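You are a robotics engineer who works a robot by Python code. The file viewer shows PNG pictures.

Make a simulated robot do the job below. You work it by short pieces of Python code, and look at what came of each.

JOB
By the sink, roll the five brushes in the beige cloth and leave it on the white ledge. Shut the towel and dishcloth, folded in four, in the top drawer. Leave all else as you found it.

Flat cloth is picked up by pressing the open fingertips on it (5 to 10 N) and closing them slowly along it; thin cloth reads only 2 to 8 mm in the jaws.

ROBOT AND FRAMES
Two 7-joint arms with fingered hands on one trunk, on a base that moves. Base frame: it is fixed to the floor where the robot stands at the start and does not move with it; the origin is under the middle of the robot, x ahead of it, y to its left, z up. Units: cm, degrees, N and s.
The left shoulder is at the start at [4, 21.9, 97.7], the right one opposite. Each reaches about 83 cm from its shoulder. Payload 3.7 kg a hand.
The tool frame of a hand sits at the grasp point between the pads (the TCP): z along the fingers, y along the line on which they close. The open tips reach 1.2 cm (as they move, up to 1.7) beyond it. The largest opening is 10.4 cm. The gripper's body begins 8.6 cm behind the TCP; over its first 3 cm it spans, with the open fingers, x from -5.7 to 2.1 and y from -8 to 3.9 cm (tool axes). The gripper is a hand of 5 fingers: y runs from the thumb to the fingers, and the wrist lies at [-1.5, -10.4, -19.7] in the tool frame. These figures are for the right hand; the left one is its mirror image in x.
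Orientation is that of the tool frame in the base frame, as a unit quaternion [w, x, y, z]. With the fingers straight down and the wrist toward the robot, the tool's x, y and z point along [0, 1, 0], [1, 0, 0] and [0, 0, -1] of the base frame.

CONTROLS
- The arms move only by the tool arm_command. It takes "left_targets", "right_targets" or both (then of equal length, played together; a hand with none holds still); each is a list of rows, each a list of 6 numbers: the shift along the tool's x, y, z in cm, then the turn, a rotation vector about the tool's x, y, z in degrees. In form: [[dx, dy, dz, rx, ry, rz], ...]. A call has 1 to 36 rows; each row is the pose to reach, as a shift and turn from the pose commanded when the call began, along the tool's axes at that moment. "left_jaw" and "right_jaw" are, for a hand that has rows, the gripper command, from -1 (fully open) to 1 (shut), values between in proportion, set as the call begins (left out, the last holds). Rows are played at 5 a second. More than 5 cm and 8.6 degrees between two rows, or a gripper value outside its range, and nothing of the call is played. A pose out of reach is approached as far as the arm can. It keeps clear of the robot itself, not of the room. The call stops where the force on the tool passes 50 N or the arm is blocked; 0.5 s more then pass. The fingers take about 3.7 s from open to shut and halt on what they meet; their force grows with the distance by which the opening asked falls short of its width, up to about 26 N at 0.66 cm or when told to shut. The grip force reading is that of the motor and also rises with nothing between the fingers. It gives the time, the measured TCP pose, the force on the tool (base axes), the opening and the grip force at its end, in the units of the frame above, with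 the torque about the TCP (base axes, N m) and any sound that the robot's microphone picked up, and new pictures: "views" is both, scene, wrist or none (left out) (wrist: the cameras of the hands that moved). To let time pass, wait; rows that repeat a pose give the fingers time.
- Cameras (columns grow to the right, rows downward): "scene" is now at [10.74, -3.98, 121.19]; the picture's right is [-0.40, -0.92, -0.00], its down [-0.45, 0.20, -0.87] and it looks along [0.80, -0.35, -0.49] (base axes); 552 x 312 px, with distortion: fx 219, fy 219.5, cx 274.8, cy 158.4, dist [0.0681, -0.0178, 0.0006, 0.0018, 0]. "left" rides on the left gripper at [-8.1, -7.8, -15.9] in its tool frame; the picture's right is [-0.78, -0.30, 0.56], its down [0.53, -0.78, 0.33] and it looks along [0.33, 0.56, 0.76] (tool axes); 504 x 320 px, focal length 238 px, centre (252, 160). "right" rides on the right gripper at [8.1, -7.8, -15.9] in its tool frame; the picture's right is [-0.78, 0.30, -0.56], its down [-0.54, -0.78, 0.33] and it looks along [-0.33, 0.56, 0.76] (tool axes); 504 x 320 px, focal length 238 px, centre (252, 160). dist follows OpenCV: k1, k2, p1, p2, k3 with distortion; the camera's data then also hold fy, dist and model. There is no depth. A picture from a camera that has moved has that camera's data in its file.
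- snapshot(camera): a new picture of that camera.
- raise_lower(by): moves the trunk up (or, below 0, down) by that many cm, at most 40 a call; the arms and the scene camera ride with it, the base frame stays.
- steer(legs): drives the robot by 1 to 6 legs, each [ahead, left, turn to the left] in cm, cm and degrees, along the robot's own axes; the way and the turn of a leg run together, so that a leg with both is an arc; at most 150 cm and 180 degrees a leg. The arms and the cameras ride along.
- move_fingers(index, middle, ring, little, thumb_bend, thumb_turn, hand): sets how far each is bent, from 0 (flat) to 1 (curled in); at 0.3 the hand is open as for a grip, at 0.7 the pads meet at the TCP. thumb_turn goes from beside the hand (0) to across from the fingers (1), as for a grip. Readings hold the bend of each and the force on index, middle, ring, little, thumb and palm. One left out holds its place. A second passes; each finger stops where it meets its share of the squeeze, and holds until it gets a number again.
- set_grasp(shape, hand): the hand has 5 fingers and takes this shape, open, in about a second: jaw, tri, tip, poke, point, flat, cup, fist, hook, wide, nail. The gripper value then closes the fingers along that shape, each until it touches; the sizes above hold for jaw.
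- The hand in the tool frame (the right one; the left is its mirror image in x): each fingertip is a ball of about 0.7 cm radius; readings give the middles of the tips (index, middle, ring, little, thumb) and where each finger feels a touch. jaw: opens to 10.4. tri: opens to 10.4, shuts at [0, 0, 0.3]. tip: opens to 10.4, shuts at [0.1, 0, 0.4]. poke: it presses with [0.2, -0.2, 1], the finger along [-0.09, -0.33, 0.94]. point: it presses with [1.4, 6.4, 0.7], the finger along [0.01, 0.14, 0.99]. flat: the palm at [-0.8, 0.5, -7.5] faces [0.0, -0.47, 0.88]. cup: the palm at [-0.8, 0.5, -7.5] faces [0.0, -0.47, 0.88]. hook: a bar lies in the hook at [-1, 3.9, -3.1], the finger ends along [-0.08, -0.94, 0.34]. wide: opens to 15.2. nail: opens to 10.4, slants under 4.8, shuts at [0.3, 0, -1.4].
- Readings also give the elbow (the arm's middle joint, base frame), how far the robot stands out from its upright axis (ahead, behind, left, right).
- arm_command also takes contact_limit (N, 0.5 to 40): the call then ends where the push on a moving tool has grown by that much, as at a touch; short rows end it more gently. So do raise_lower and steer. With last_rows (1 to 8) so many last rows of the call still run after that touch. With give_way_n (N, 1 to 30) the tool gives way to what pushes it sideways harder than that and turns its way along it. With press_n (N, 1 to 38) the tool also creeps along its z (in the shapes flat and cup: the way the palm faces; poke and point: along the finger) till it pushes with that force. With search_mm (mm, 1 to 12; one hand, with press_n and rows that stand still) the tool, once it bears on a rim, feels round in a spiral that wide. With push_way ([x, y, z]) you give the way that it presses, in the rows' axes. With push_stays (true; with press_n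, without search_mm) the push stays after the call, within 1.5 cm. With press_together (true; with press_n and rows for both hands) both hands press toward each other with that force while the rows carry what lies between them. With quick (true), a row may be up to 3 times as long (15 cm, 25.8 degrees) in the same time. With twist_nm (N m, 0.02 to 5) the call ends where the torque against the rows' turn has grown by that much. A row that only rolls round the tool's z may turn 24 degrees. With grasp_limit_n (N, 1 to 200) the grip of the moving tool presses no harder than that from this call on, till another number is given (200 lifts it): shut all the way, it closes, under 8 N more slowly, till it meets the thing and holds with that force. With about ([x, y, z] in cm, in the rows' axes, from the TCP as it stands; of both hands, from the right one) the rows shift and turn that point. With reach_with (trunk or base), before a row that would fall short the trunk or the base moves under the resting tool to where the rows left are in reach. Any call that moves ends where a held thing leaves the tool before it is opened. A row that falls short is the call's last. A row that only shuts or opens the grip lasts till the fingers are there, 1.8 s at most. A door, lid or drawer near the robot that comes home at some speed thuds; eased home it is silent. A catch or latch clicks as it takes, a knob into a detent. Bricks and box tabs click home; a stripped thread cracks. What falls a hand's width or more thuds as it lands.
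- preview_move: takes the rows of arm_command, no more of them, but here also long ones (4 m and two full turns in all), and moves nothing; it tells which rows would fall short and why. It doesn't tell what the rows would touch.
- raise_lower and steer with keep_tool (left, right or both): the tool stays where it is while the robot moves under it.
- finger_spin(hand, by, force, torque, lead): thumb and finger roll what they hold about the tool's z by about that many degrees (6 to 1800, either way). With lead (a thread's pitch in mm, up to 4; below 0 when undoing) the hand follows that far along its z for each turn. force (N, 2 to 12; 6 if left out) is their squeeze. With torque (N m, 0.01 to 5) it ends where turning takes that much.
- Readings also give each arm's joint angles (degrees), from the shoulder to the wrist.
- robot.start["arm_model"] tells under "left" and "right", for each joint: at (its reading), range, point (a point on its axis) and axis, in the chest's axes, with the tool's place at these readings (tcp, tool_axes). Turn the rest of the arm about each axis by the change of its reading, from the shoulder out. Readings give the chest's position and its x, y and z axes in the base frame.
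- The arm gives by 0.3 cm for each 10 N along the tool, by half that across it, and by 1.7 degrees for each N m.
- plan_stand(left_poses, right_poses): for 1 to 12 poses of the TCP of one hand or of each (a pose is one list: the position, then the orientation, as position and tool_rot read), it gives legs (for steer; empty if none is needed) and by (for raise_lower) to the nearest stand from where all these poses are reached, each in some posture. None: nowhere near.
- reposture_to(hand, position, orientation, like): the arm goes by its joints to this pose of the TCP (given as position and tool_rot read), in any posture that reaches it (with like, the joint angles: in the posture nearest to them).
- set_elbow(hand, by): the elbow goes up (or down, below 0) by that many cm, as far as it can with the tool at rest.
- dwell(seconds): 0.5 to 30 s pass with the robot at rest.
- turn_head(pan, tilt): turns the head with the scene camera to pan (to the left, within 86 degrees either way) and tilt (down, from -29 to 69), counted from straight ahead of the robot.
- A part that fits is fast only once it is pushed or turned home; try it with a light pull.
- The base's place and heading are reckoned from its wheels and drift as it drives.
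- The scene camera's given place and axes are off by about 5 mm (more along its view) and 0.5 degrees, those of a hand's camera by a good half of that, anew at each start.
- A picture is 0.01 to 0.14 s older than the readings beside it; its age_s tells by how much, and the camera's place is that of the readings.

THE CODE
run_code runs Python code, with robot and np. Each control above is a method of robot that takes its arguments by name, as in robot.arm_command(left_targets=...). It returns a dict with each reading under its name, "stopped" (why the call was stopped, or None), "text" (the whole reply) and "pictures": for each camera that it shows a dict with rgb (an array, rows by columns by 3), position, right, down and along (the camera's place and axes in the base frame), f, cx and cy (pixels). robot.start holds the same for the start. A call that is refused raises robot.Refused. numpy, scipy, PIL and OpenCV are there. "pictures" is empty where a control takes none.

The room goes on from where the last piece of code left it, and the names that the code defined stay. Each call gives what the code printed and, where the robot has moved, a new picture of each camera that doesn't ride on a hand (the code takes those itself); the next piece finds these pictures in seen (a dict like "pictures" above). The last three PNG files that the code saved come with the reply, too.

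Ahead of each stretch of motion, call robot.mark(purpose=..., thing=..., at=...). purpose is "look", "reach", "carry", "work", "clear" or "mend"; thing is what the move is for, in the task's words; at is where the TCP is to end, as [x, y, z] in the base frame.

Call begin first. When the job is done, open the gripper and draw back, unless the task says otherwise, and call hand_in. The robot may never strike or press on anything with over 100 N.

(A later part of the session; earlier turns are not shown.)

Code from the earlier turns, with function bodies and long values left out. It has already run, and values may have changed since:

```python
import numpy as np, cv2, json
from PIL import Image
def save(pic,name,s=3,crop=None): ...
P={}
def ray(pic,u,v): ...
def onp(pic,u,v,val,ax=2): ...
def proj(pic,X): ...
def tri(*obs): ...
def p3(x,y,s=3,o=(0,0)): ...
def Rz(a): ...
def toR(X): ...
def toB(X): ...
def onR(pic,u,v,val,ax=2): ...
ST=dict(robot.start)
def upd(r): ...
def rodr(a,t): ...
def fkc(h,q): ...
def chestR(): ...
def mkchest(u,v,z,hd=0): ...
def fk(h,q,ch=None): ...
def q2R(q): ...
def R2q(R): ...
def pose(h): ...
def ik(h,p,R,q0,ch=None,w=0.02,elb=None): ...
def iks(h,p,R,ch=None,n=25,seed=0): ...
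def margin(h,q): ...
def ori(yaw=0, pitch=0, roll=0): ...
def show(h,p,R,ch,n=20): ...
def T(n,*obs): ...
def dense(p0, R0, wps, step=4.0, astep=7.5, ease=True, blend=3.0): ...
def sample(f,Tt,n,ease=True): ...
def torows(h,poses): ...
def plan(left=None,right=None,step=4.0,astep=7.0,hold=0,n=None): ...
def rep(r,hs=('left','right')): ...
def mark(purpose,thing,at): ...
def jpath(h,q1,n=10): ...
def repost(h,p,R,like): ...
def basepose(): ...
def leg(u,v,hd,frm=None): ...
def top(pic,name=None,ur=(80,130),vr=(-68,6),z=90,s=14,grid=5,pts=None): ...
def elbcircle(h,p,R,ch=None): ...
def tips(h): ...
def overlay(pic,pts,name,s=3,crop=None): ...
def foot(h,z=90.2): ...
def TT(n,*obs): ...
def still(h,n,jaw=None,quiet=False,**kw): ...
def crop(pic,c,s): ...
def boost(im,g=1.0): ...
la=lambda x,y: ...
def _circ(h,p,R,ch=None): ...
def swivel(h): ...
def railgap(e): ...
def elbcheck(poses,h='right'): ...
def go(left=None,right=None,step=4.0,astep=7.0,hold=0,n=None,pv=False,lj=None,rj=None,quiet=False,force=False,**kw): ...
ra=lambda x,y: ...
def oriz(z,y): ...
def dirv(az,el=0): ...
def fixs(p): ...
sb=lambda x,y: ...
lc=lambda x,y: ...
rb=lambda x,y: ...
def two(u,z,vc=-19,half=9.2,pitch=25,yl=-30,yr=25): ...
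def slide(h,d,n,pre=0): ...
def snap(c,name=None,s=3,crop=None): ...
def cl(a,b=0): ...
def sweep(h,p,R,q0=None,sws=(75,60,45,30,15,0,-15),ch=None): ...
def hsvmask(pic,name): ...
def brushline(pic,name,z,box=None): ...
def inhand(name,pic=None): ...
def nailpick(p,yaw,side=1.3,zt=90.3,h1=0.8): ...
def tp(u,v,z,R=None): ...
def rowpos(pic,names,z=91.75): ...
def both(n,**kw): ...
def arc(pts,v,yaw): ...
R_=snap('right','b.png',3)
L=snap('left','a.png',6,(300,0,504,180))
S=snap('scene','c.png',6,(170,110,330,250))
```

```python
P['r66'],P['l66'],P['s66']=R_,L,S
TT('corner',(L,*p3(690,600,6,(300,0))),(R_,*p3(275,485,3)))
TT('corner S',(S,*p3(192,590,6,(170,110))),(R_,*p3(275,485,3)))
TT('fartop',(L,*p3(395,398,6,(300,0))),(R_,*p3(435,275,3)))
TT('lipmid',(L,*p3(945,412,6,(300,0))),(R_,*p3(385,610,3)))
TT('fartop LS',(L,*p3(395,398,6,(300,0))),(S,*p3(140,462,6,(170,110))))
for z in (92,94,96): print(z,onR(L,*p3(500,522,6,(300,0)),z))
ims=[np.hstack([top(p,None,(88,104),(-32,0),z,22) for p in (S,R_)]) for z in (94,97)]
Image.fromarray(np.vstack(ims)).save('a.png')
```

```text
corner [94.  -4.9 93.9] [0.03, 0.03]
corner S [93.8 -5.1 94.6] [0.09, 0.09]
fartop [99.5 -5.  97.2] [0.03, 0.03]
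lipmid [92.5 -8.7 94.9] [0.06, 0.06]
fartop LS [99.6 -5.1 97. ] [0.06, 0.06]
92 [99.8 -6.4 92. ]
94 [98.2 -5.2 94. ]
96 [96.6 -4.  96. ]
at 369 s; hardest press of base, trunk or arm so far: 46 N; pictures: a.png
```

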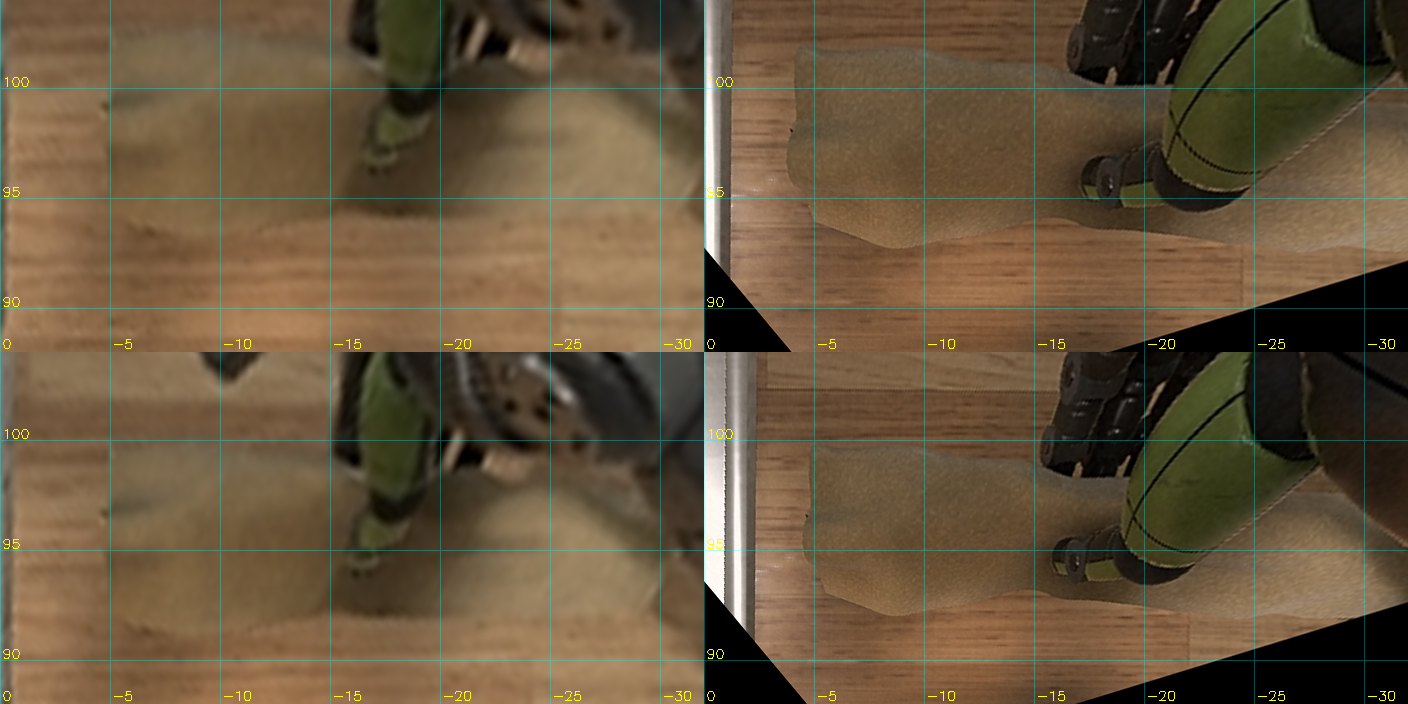

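```python
for pt in (25,33):
  for pos in ([98.5,-59.5,97.5],[98.5,-55,93]):
    print(pt,pos); sweep('right',pos,ori(-86,pt),sws=(75,60,45,30,15))
print(swivel('right'))
go(right=[([97,-24,99.5],ori(-15,0)),([98,-45,99.5],ori(-62,12)),([98.5,-59,98.5],ori(-86,30))],step=3,astep=6,pv=True);
```

```text
25 [98.5, -59.5, 97.5]
  sw 75 [  47.   61.  -48.   83.    9. -100.   95.] elb [ 67.  -47.8 111.2] gap 4.5 err 0.0
  sw 60 [  36.   53.  -27.   83.   -4. -101.   84.] elb [ 66.9 -45.7 106.8] gap 6.0 err 0.0
  sw 45 [ 32.  44. -12.  83. -17. -99.  74.] elb [ 67.5 -42.6 103. ] gap 9.7 err 0.0
  sw 30 [ 30.  34.   0.  83. -29. -95.  64.] elb [ 68.6 -38.9 100. ] gap 14.2 err 0.0
  sw 15 [ 31.  25.  11.  83. -40. -89.  56.] elb [ 70.3 -34.6  98.2] gap 18.8 err 0.0
25 [98.5, -55, 93]
  sw 75 [  44.   56.  -51.   85.    6. -104.  101.] elb [ 67.9 -46.3 108.8] gap 5.4 err 0.0
  sw 60 [  34.   48.  -31.   85.   -7. -104.   90.] elb [ 67.2 -44.  104.5] gap 8.0 err 0.0
  sw 45 [  28.   40.  -16.   85.  -20. -101.   80.] elb [ 67.1 -40.7 100.7] gap 12.2 err 0.0
  sw 30 [ 26.  30.  -3.  85. -32. -96.  70.] elb [ 67.7 -36.7  97.8] gap 17.0 err 0.0
  sw 15 [ 27.  20.   8.  85. -43. -90.  62.] elb [ 68.8 -32.1  96. ] gap 21.9 err 0.0
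33 [98.5, -59.5, 97.5]
  sw 75 [  44.   58.  -48.   84.   -1. -102.   96.] elb [ 67.1 -47.2 109.9] gap 4.7 err 0.0
  sw 60 [  34.   51.  -28.   84.  -14. -101.   86.] elb [ 66.8 -45.  105.5] gap 6.9 err 0.0
  sw 45 [ 29.  42. -13.  84. -26. -97.  76.] elb [ 67.1 -41.8 101.7] gap 10.9 err 0.0
  sw 30 [ 28.  32.  -1.  84. -38. -92.  67.] elb [ 67.9 -37.9  98.8] gap 15.6 err 0.0
  sw 15 [ 29.  23.  10.  84. -48. -84.  59.] elb [ 69.4 -33.5  97. ] gap 20.3 err 0.0
33 [98.5, -55, 93]
  sw 75 [  42.   53.  -52.   84.   -3. -106.  102.] elb [ 68.2 -45.5 107.6] gap 6.2 err 0.0
  sw 60 [  32.   46.  -33.   84.  -17. -104.   92.] elb [ 67.2 -43.1 103.3] gap 9.1 err 0.0
  sw 45 [  27.   38.  -18.   84.  -29. -100.   82.] elb [ 66.8 -39.8  99.7] gap 13.4 err 0.0
  sw 30 [ 24.  28.  -5.  84. -41. -94.  73.] elb [ 67.1 -35.7  96.9] gap 18.3 err 0.0
  sw 15 [ 24.  18.   6.  84. -52. -86.  66.] elb [ 68.  -31.1  95.1] gap 23.2 err 0.0
59.479275466131064
swivel, rail gap now, with drift: (59, np.float64(5.3), np.float64(4.8))
17 rows: every row is in reach
at 369 s; hardest press of base, trunk or arm so far: 46 N; pictures: scene
```

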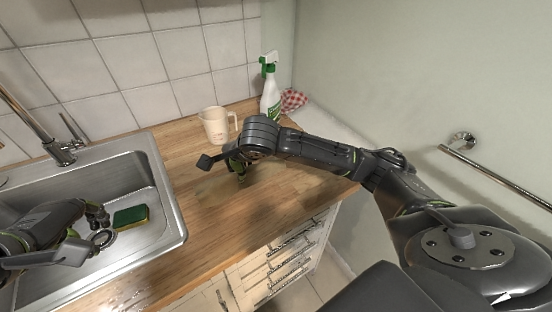

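```python
r=go(right=[([97,-24,99.5],ori(-15,0)),([98,-45,99.5],ori(-62,12)),([98.5,-58,98.5],ori(-86,30))],step=2.8,astep=5.5)
print(tips('right'))
R_=snap('right','b.png',3); S=snap('scene','a.png',6,(250,80,410,220))
```

```text
t 374.3 stopped: None
  right [ 98.5 -58.   98.5] z [0.03, -0.5, -0.87] yaw -86 F [ 0.2  0.9 -0.1] w 0.4 gf 5.1 ff [0.0, 0.4, 0.0, 0.0, 1.0, 0.1] elb [ 67.3 -47.  109.6] q [  44.   58.  -44.   87.    0. -105.   93.]
[[ 99.3 -59.1  98.6]
 [ 97.5 -58.9  98.2]
 [ 95.9 -59.   98.9]
 [ 94.2 -58.   99.6]
 [ 98.5 -56.7  97.3]]
at 376 s; hardest press of base, trunk or arm so far: 46 N; pictures: scene, b.png, a.png
```

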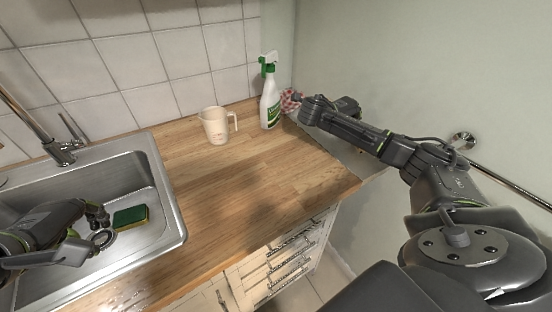

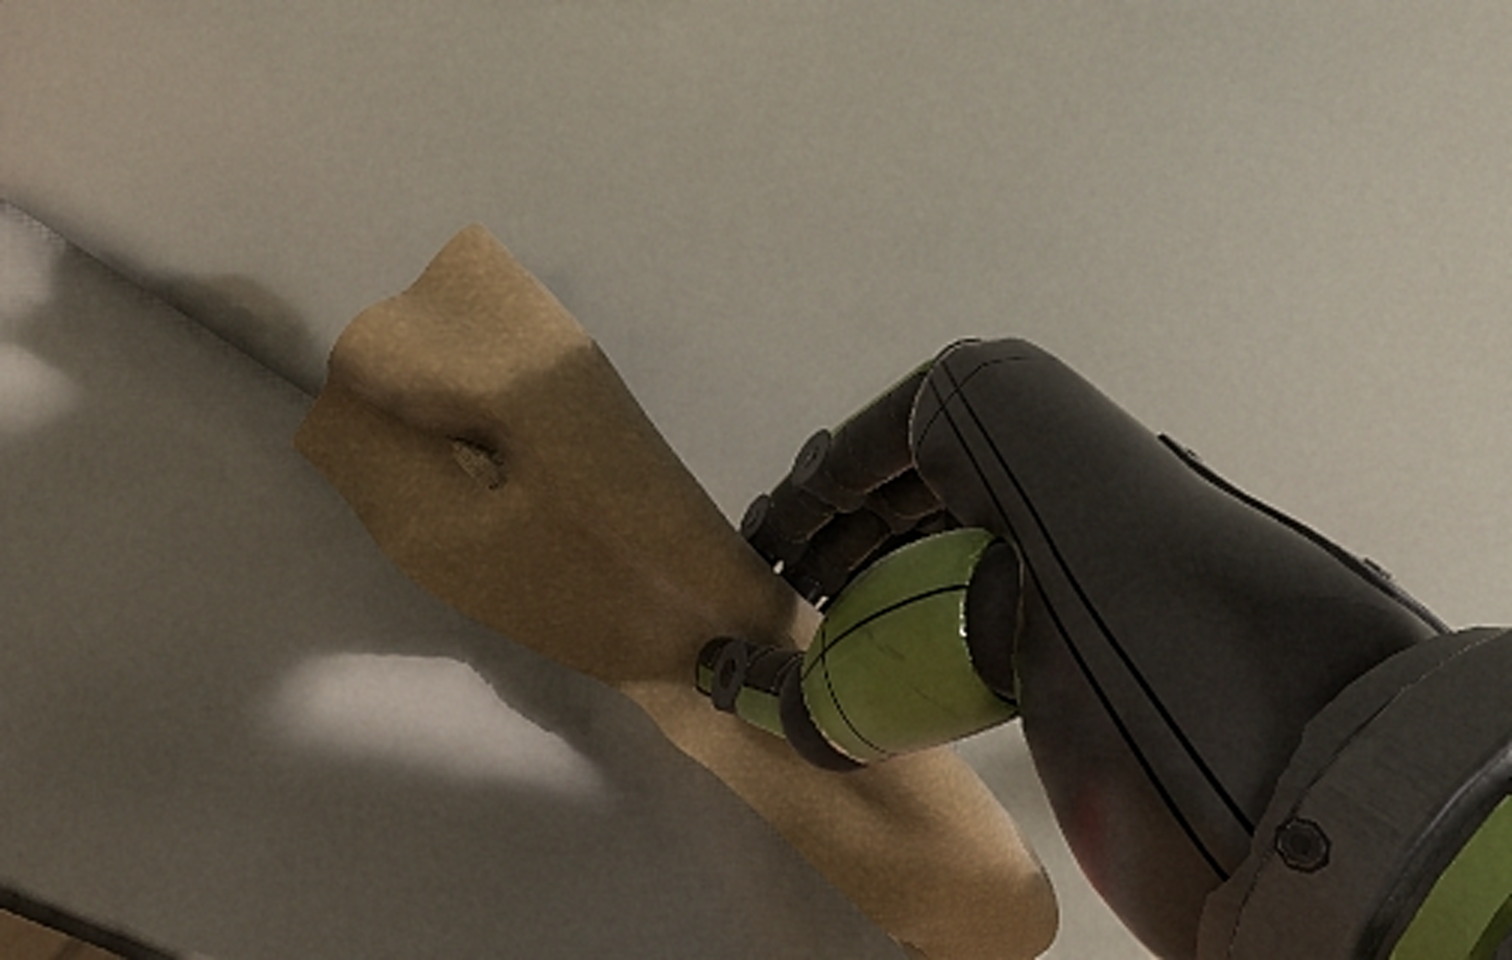

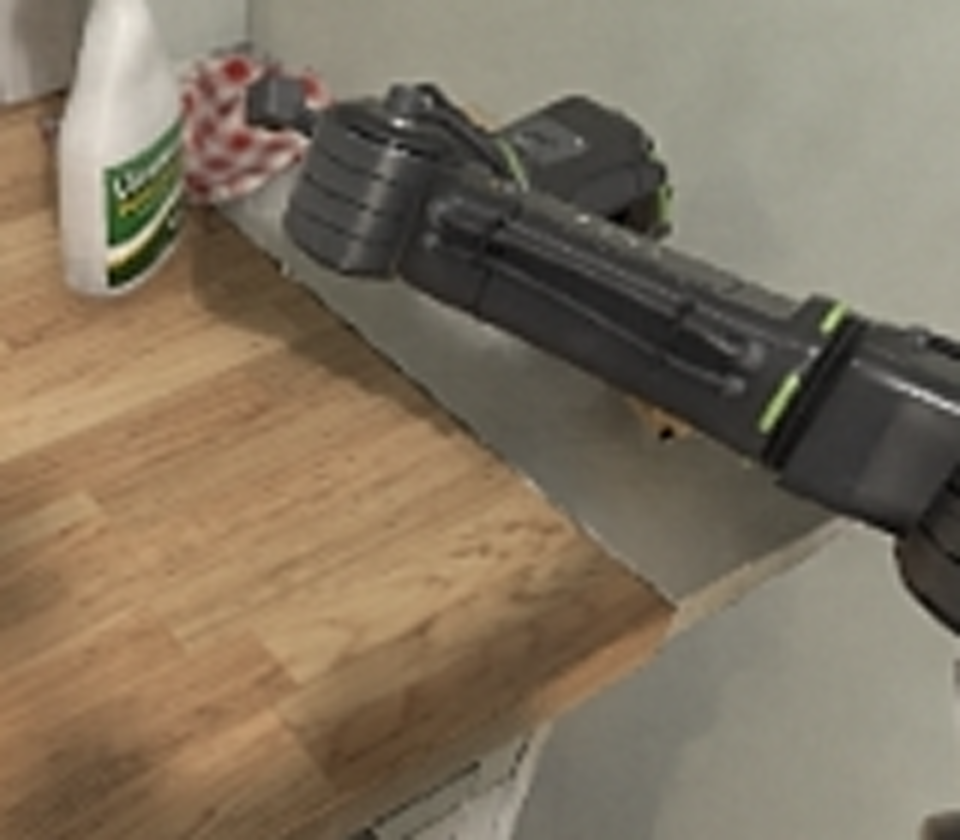

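```python
rep({'stopped':None},['right'])
R_=snap('right'); S=snap('scene'); L=snap('left')
P['r67'],P['s67'],P['l67']=R_,S,L
im=R_['rgb'].astype(float); im=np.clip((im/255)**0.7*290,0,255).astype('u1')
Image.fromarray(cv2.resize(im[60:320,80:370],None,fx=5,fy=5,interpolation=cv2.INTER_CUBIC)).save('a.png')
save(S,'b.png',14,(320,120,400,180))
save(L,'c.png',3)
for z in (91,93,95,97): print(z,onR(S,*p3(665,432,6,(250,80)),z), onR(R_,*p3(297,440,3),z), onR(R_,*p3(478,228,3),z+4))
```

```text
t None stopped: None
  right [ 98.5 -58.   98.5] z [0.03, -0.5, -0.87] yaw -86 F [ 0.2  0.9 -0.1] w 0.4 gf 5.1 ff [0.0, 0.4, 0.0, 0.0, 1.0, 0.1] elb [ 67.3 -47.  109.6] q [  44.   58.  -44.   87.    0. -105.   93.]
91 [ 89.4 -58.3  91. ] [111.7 -62.7  91. ] [113.6 -77.5  95. ]
93 [ 88.2 -56.2  93. ] [111.  -60.4  93. ] [112.4 -72.1  97. ]
95 [ 87.  -54.2  95. ] [110.3 -58.   95. ] [111.2 -66.8  99. ]
97 [ 85.8 -52.1  97. ] [109.6 -55.6  97. ] [110.  -61.4 101. ]
at 380 s; hardest press of base, trunk or arm so far: 46 N; pictures: a.png, b.png, c.png
```

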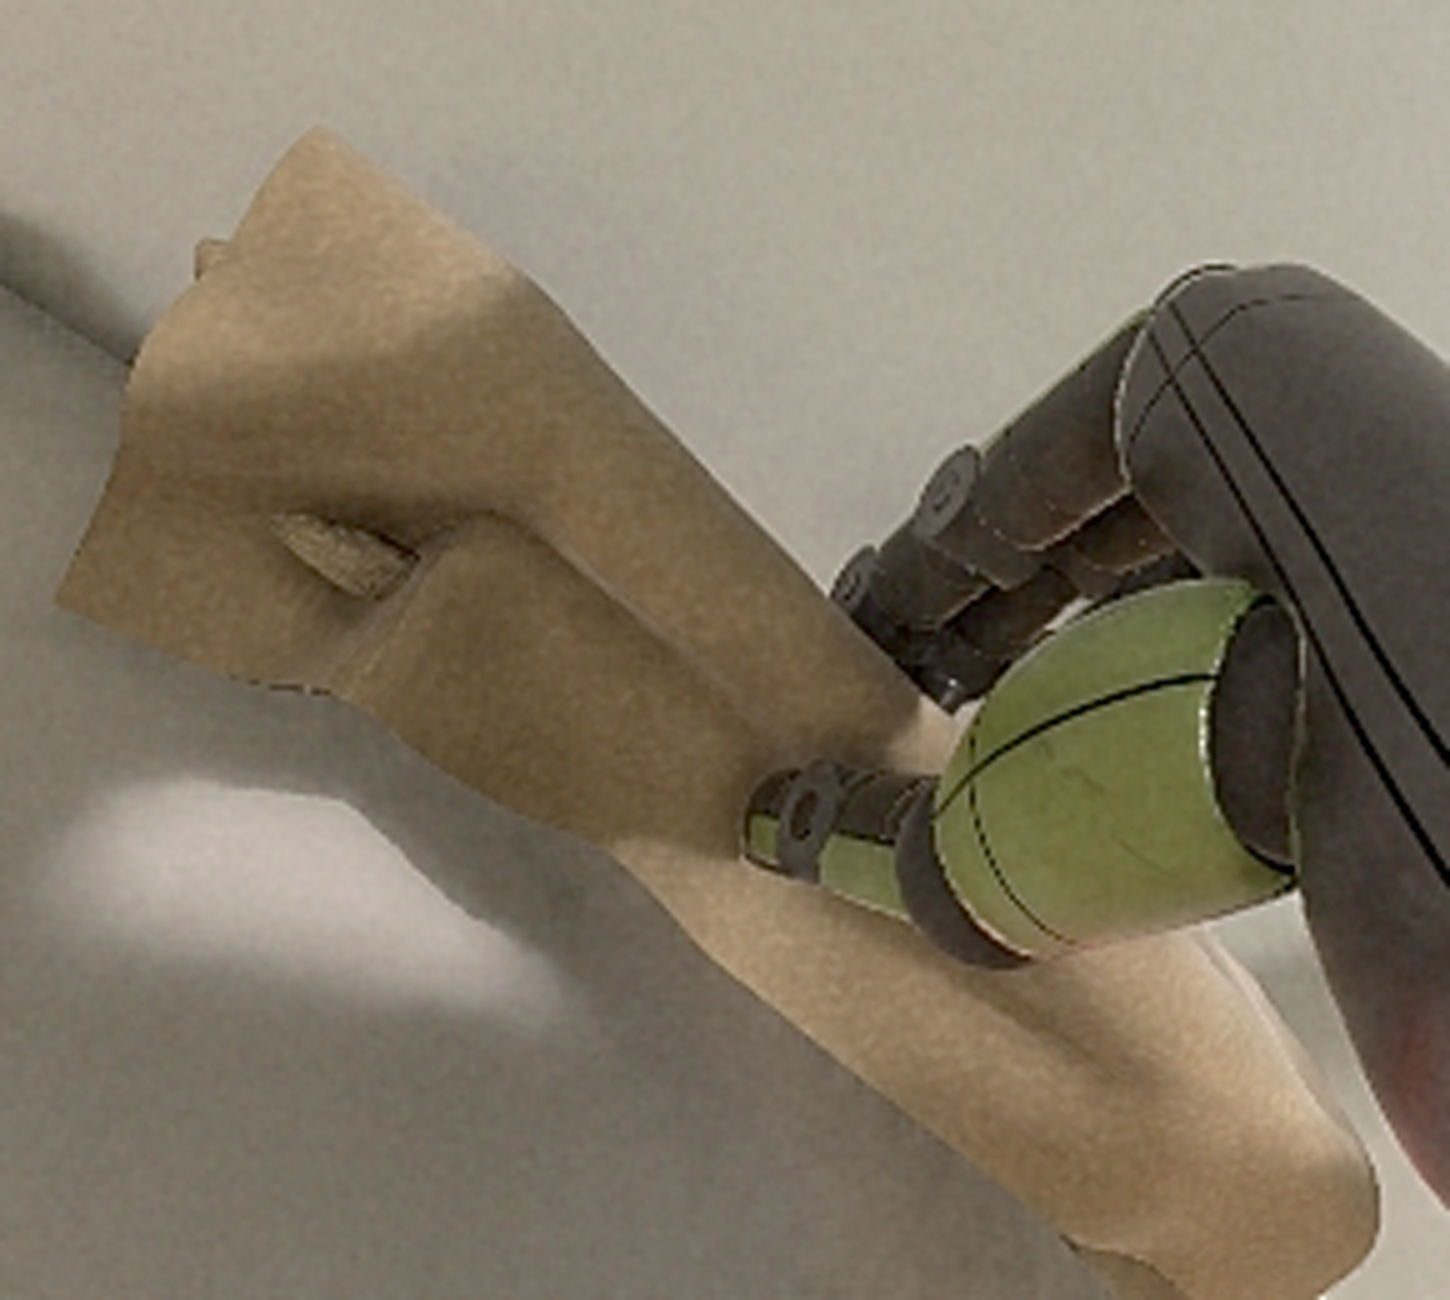

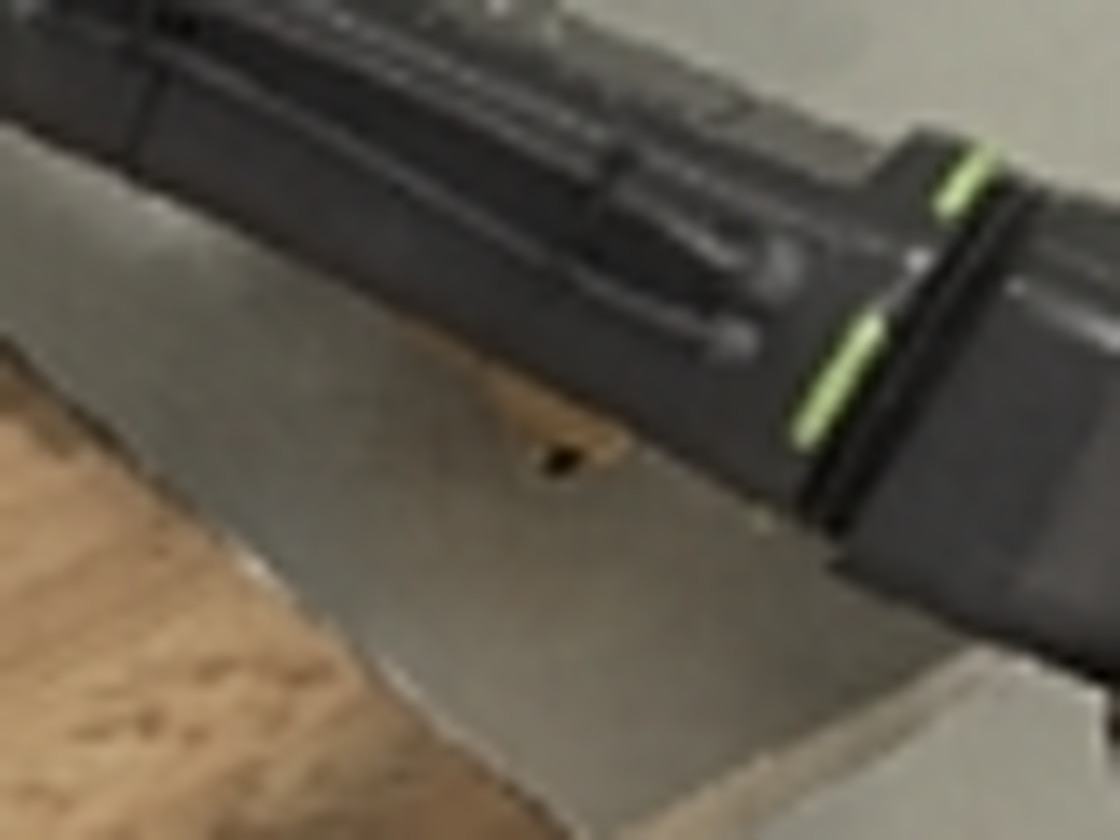

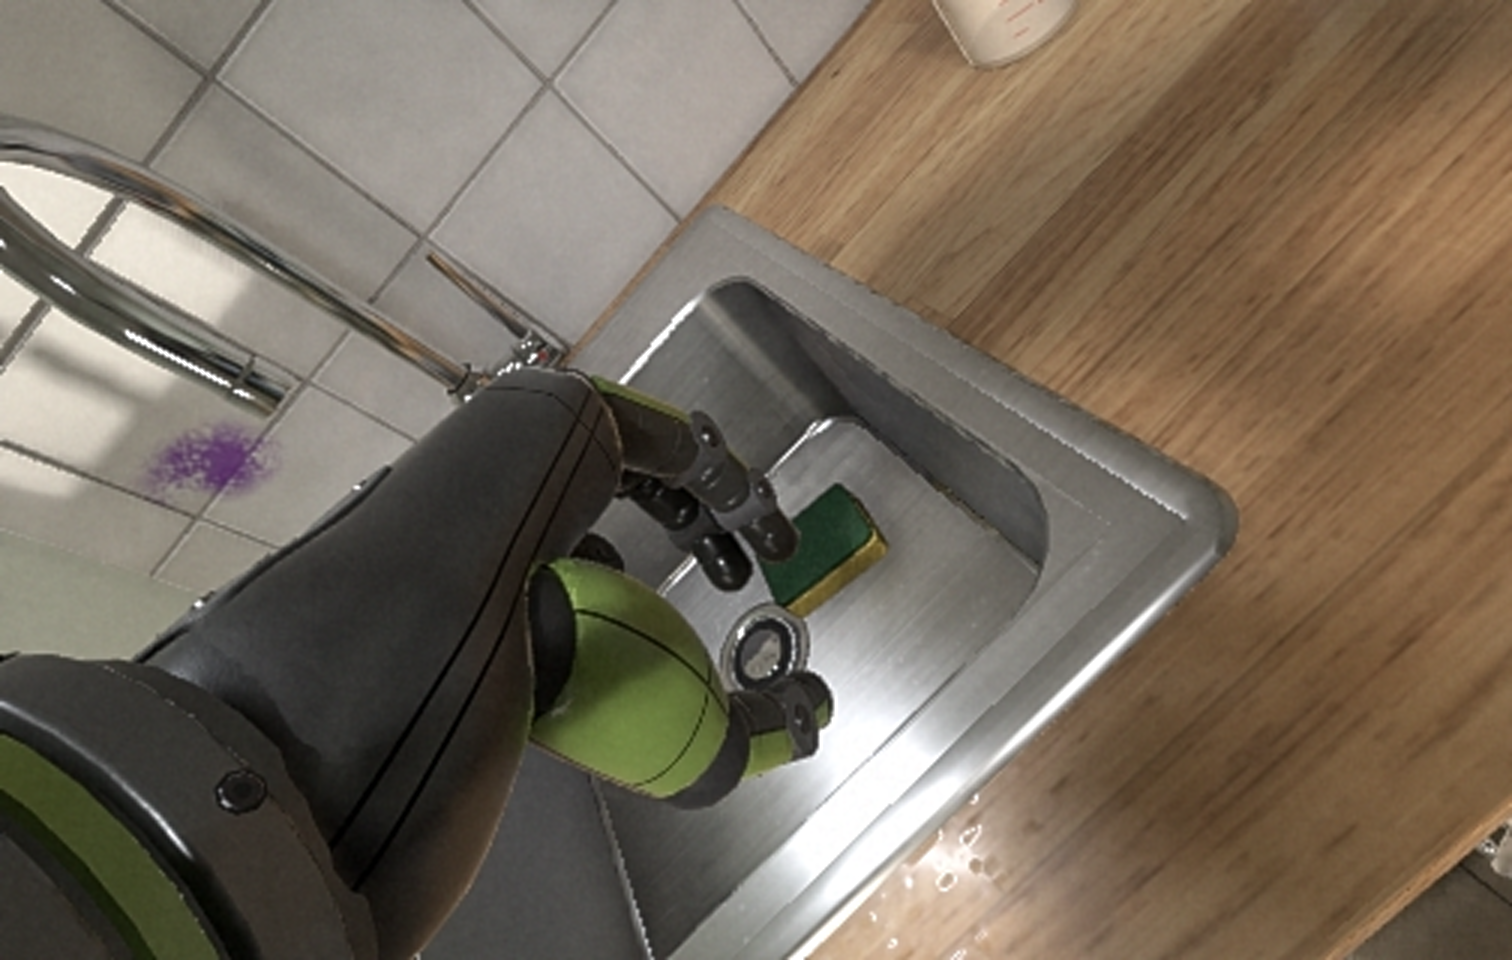

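```python
r=go(right=[([98.5,-59.3,97.2],ori(-86,30)),([98.5,-58.5,95.3],ori(-86,31)),([98.5,-55.4,93.7],ori(-86,30))],step=1.0,contact_limit=6)
R_=snap('right'); S=snap('scene')
def gam(p,name,s,crop,g=.7,k=290):
    im=np.clip((p['rgb']/255.)**g*k,0,255).astype('u1')[crop[1]:crop[3],crop[0]:crop[2]]
    Image.fromarray(cv2.resize(im,None,fx=s,fy=s,interpolation=cv2.INTER_CUBIC)).save(name)
gam(R_,'a.png',4,(40,40,400,320)); save(S,'b.png',10,(290,100,400,180))
print(tips('right'))
```

```text
t 384.4 stopped: stopped in row 9 (right hand): the force on the tool changed by as much as was asked; the commanded pose now lies on the row's line, as far along as the tool got
  right [ 98.6 -55.6  94.2] z [0.04, -0.5, -0.86] yaw -86 F [-0.5  1.   3. ] w 0.0 gf 8.6 ff [0.0, 0.0, 0.0, 0.1, 0.2, 0.0] elb [ 67.6 -45.7 107.3] q [  40.   54.  -45.   86.   -3. -106.   98.]
[[ 99.3 -56.2  94. ]
 [ 97.6 -56.3  93.8]
 [ 95.8 -56.2  94.5]
 [ 94.3 -55.5  95.3]
 [ 98.3 -54.   92.8]]
at 384 s; hardest press of base, trunk or arm so far: 46 N; pictures: scene, a.png, b.png
```

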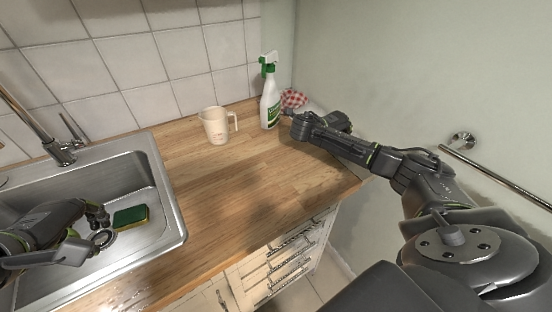

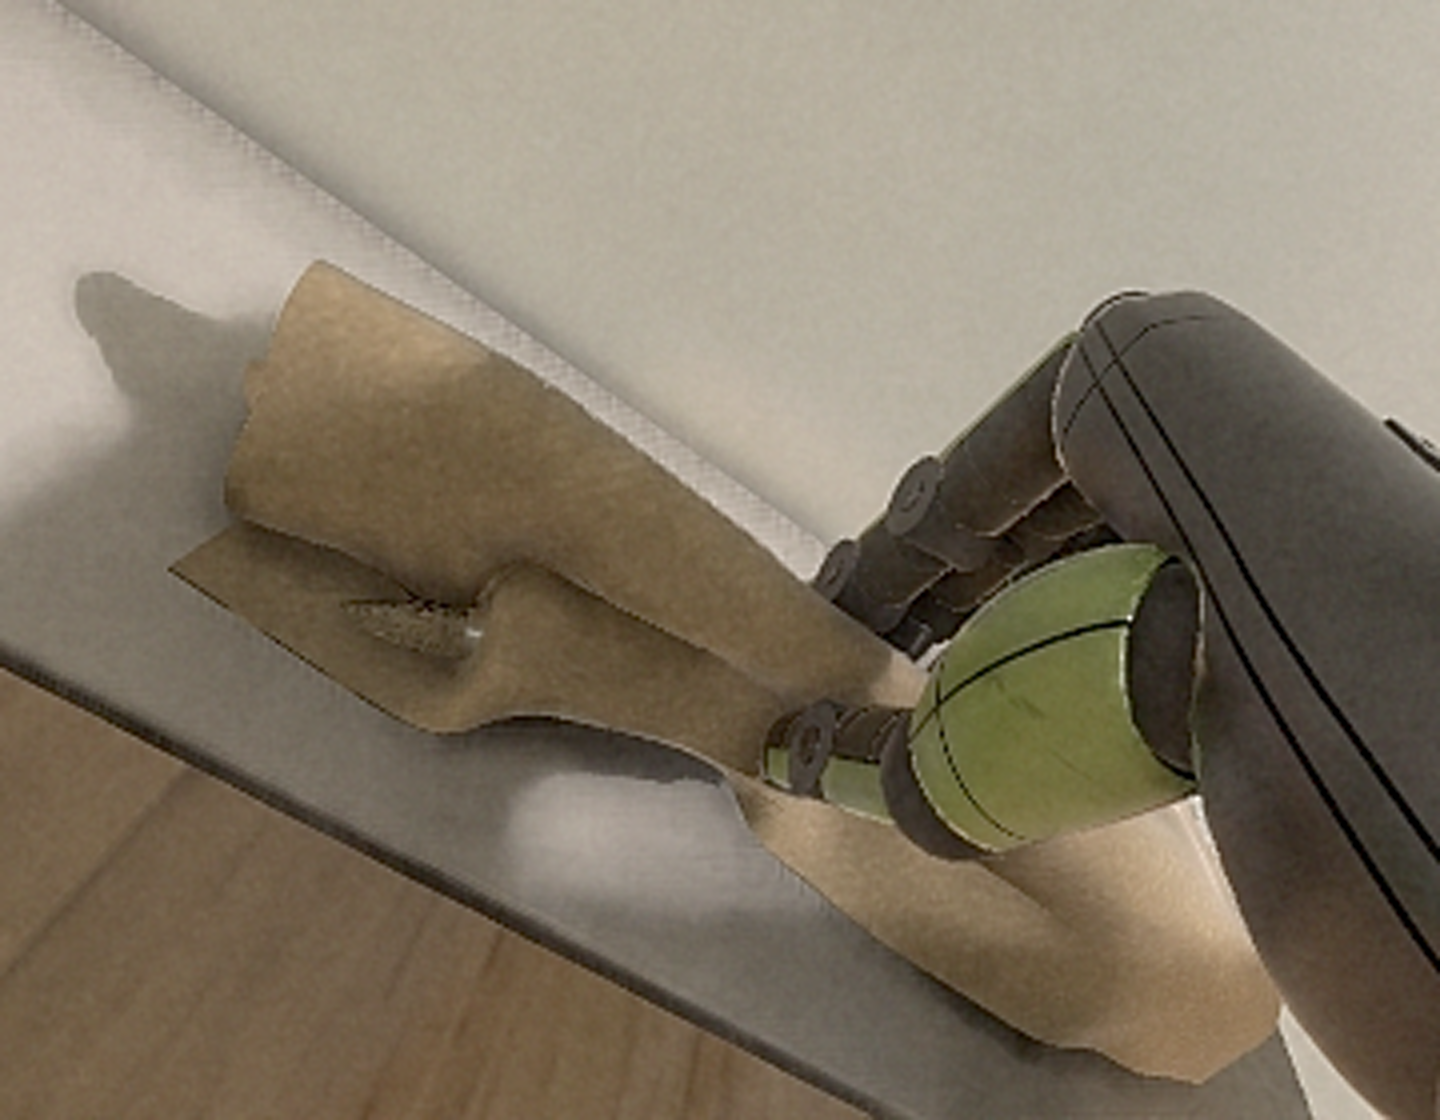

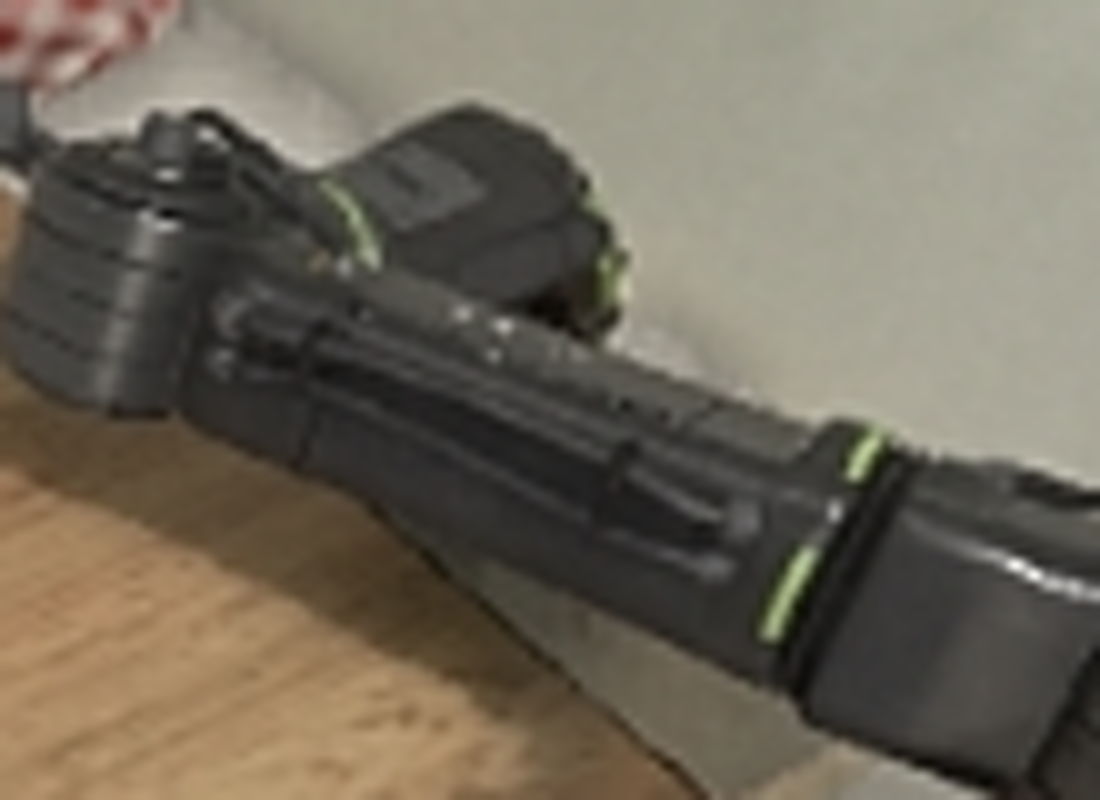

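```python
P['r68']=R_
mark('clear','roll of brushes in the beige cloth',[88,-53,103])
r=go(right=[([98.6,-55.6,95.0],ori(-86,29))],rj=0.3,n=6)
R0=snap('right'); gam(R0,'c.png',4,(40,40,400,320))
r=go(right=[([98,-55,99],ori(-85,24)),([88,-53,103],ori(-78,8))],step=3,astep=6)
R_=snap('right'); S=snap('scene')
gam(R_,'a.png',3,(0,0,504,320)); save(S,'b.png',10,(280,90,400,180))
```

```text
t 386.0 stopped: None
  right [ 98.6 -55.7  94.7] z [0.04, -0.48, -0.87] yaw -86 F [-0.2  1.5  0.6] w 3.56 gf 0.0 ff [0.0, 0.0, 0.1, 0.1, 0.0, 0.0] elb [ 67.5 -45.9 107.6] q [  41.   54.  -44.   86.   -2. -106.   97.]
t 388.0 stopped: None
  right [ 88. -53. 103.] z [0.03, -0.14, -0.99] yaw -78 F [-0.1  0.2  0. ] w 3.56 gf 0.2 ff [0.0, 0.1, 0.0, 0.0, 0.0, 0.0] elb [ 57.  -52.5 118.7] q [  24.   84.  -21.  116.   42. -105.   98.]
at 388 s; hardest press of base, trunk or arm so far: 46 N; pictures: scene, c.png, a.png, b.png
```

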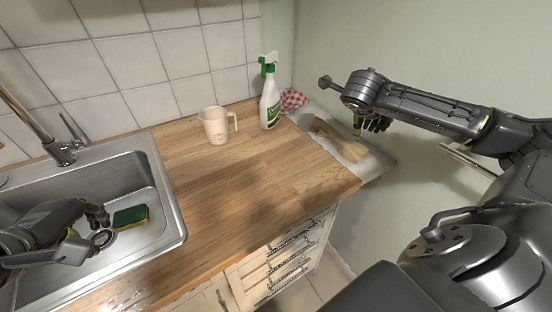

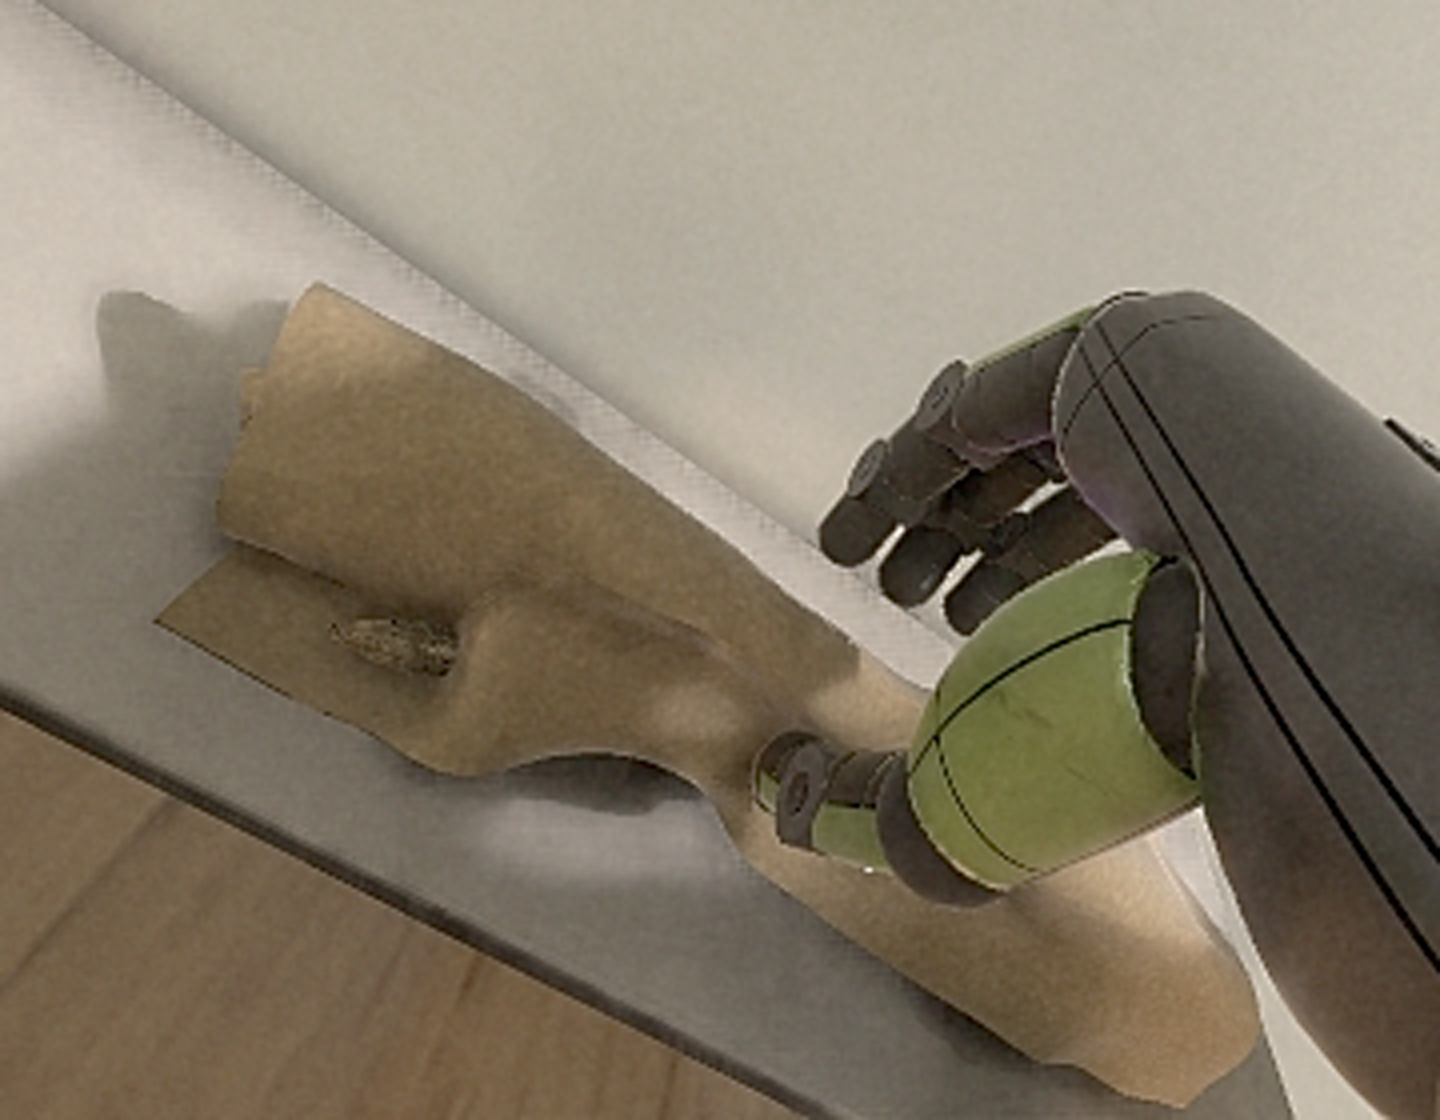

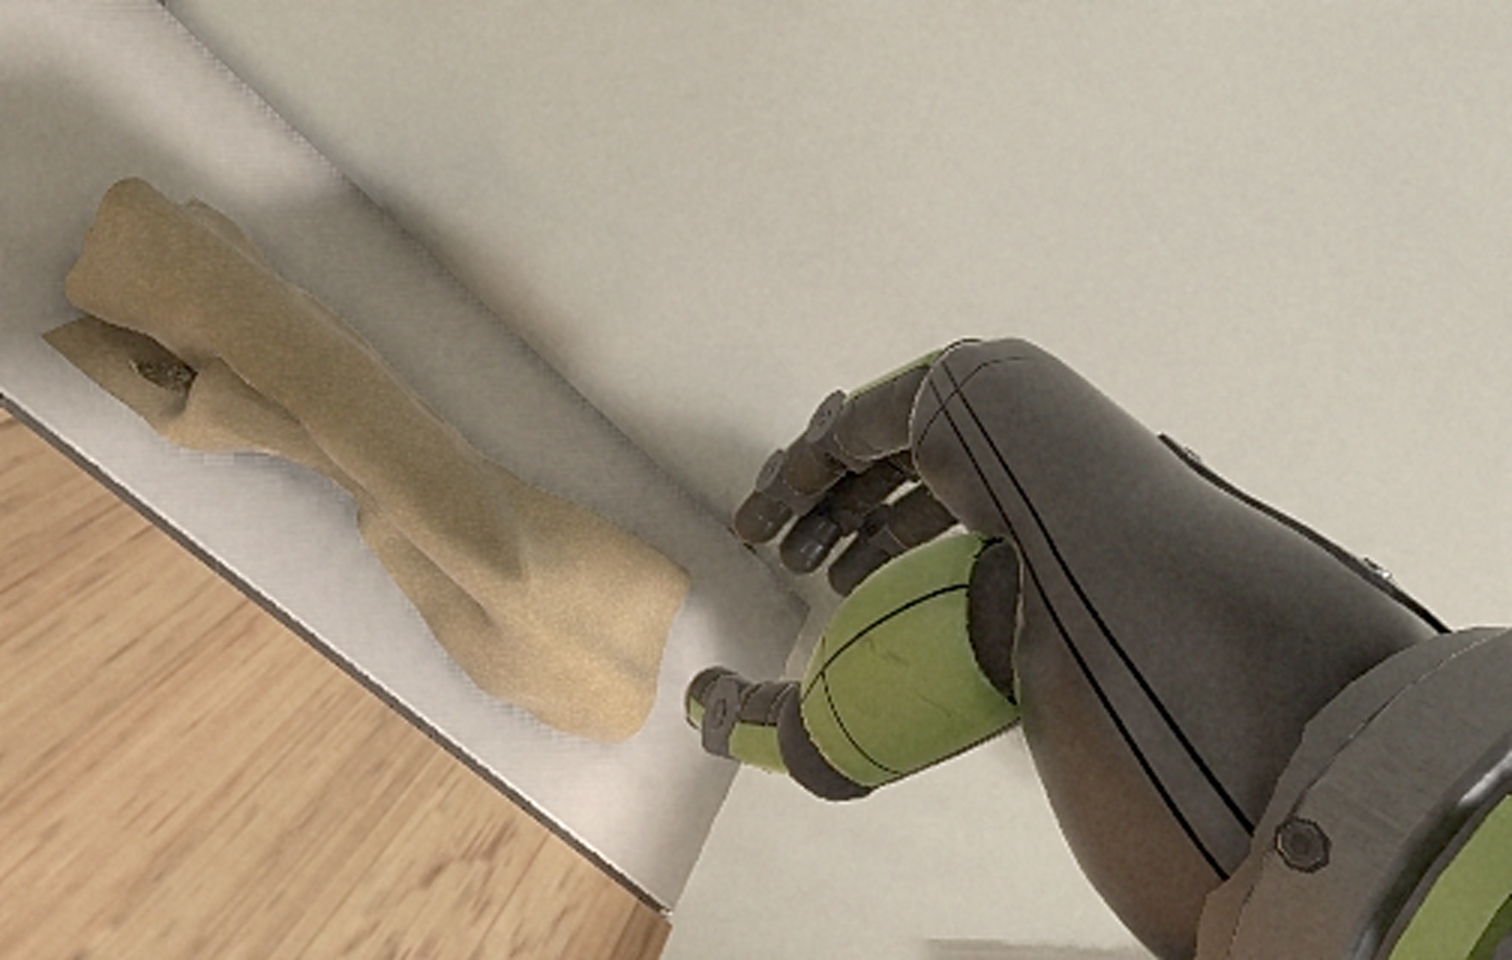

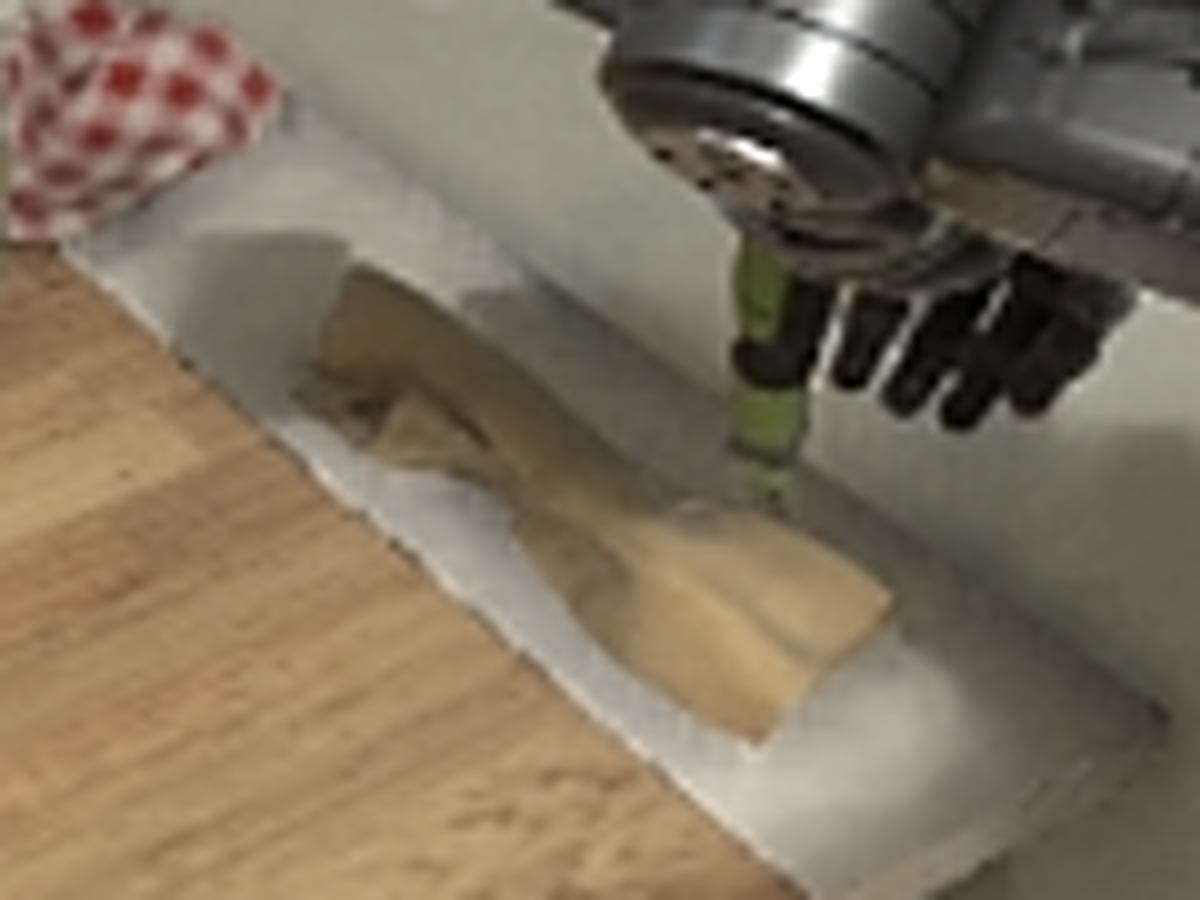

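```python
P['r69a'],P['r69'],P['s69']=R0,R_,S
o=(40,40)
TT('tip',(R0,*p3(332,630,4,o)),(R_,*p3(130,358,3)))
TT('hole',(R0,*p3(455,648,4,o)),(R_,*p3(192,380,3)))
TT('corner',(R0,*p3(155,622,4,o)),(R_,*p3(42,335,3)))
TT('lip1',(R0,*p3(465,775,4,o)),(R_,*p3(178,444,3)))
TT('arch',(R0,*p3(610,752,4,o)),(R_,*p3(275,453,3)))
TT('top',(R0,*p3(320,283,4,o)),(R_,*p3(132,178,3)))
TT('top2',(R0,*p3(220,520,4,o)),(R_,*p3(67,290,3)))
TT('nearR',(S,*p3(893,598,10,(280,90))),(R_,*p3(690,578,3)))
TT('nearL',(S,*p3(760,743,10,(280,90))),(R_,*p3(635,735,3)))
a=top(R_,None,(80,116),(-66,-46),92.5,28); b=top(R0,None,(80,116),(-66,-46),92.5,28)
Image.fromarray(np.clip((np.hstack([a,b])/255.)**.75*280,0,255).astype('u1')).save('a.png')
gam(R0,'b.png',10,(90,160,240,260),.55,330)
print(list(P.keys()))
```

```text
tip [106.8 -52.6  91.3] [0.05, 0.05]
hole [105.  -53.   91.9] [0.05, 0.05]
corner [109.  -51.6  90.6] [0.08, 0.08]
lip1 [103.7 -51.4  91.2] [0.03, 0.03]
arch [101.7 -53.   91.6] [0.04, 0.04]
top [110.3 -55.7  94.7] [0.06, 0.06]
top2 [109.1 -52.6  92.1] [0.07, 0.07]
nearR [ 87.4 -59.4  93.2] [0.16, 0.16]
nearL [ 85.7 -52.7  91.7] [0.59, 0.59]
['scene', 'left', 'right', 's1', 's2', 'r2', 's3', 'r3', 's4', 'r4', 'l4', 's5', 'r6', 's6', 'r7', 'l8', 's8', 'r8', 'l9', 's9', 'r9', 'l10', 's10', 'r10', 'l11', 's11', 'r11', 'l12', 's12', 'l13', 's13', 'l14', 's14', 'r14', 'l15', 's15', 'r15', 'l16', 's16', 'r16', 'l17', 's17', 'r17', 'l18', 's18', 'r18', 'l19', 's19', 'r19', 'l20', 's20', 'r20', 'l21', 's21', 'r21', 'r22', 'r23', 'r24', 'l24', 'r25', 'r26', 'r27', 'l27', 'r28', 'r29', 'l29', 'r30', 'r31', 'r32', 'r33', 'l33', 'r34', 'r35', 'l35', 's36', 'l37', 'r37', 'r38', 's39', 'l40', 'r40', 's40', 'l41', 'r41', 'l42', 'r42', 'l43', 'r43', 's43', 'l44', 'r44', 's63', 'l63', 'r63', 'r64', 'l64',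 's64', 'r65', 'r66', 'l66', 's66', 'r67', 's67', 'l67', 'r68', 'r69a', 'r69', 's69']
at 388 s; hardest press of base, trunk or arm so far: 46 N; pictures: a.png, b.png
```

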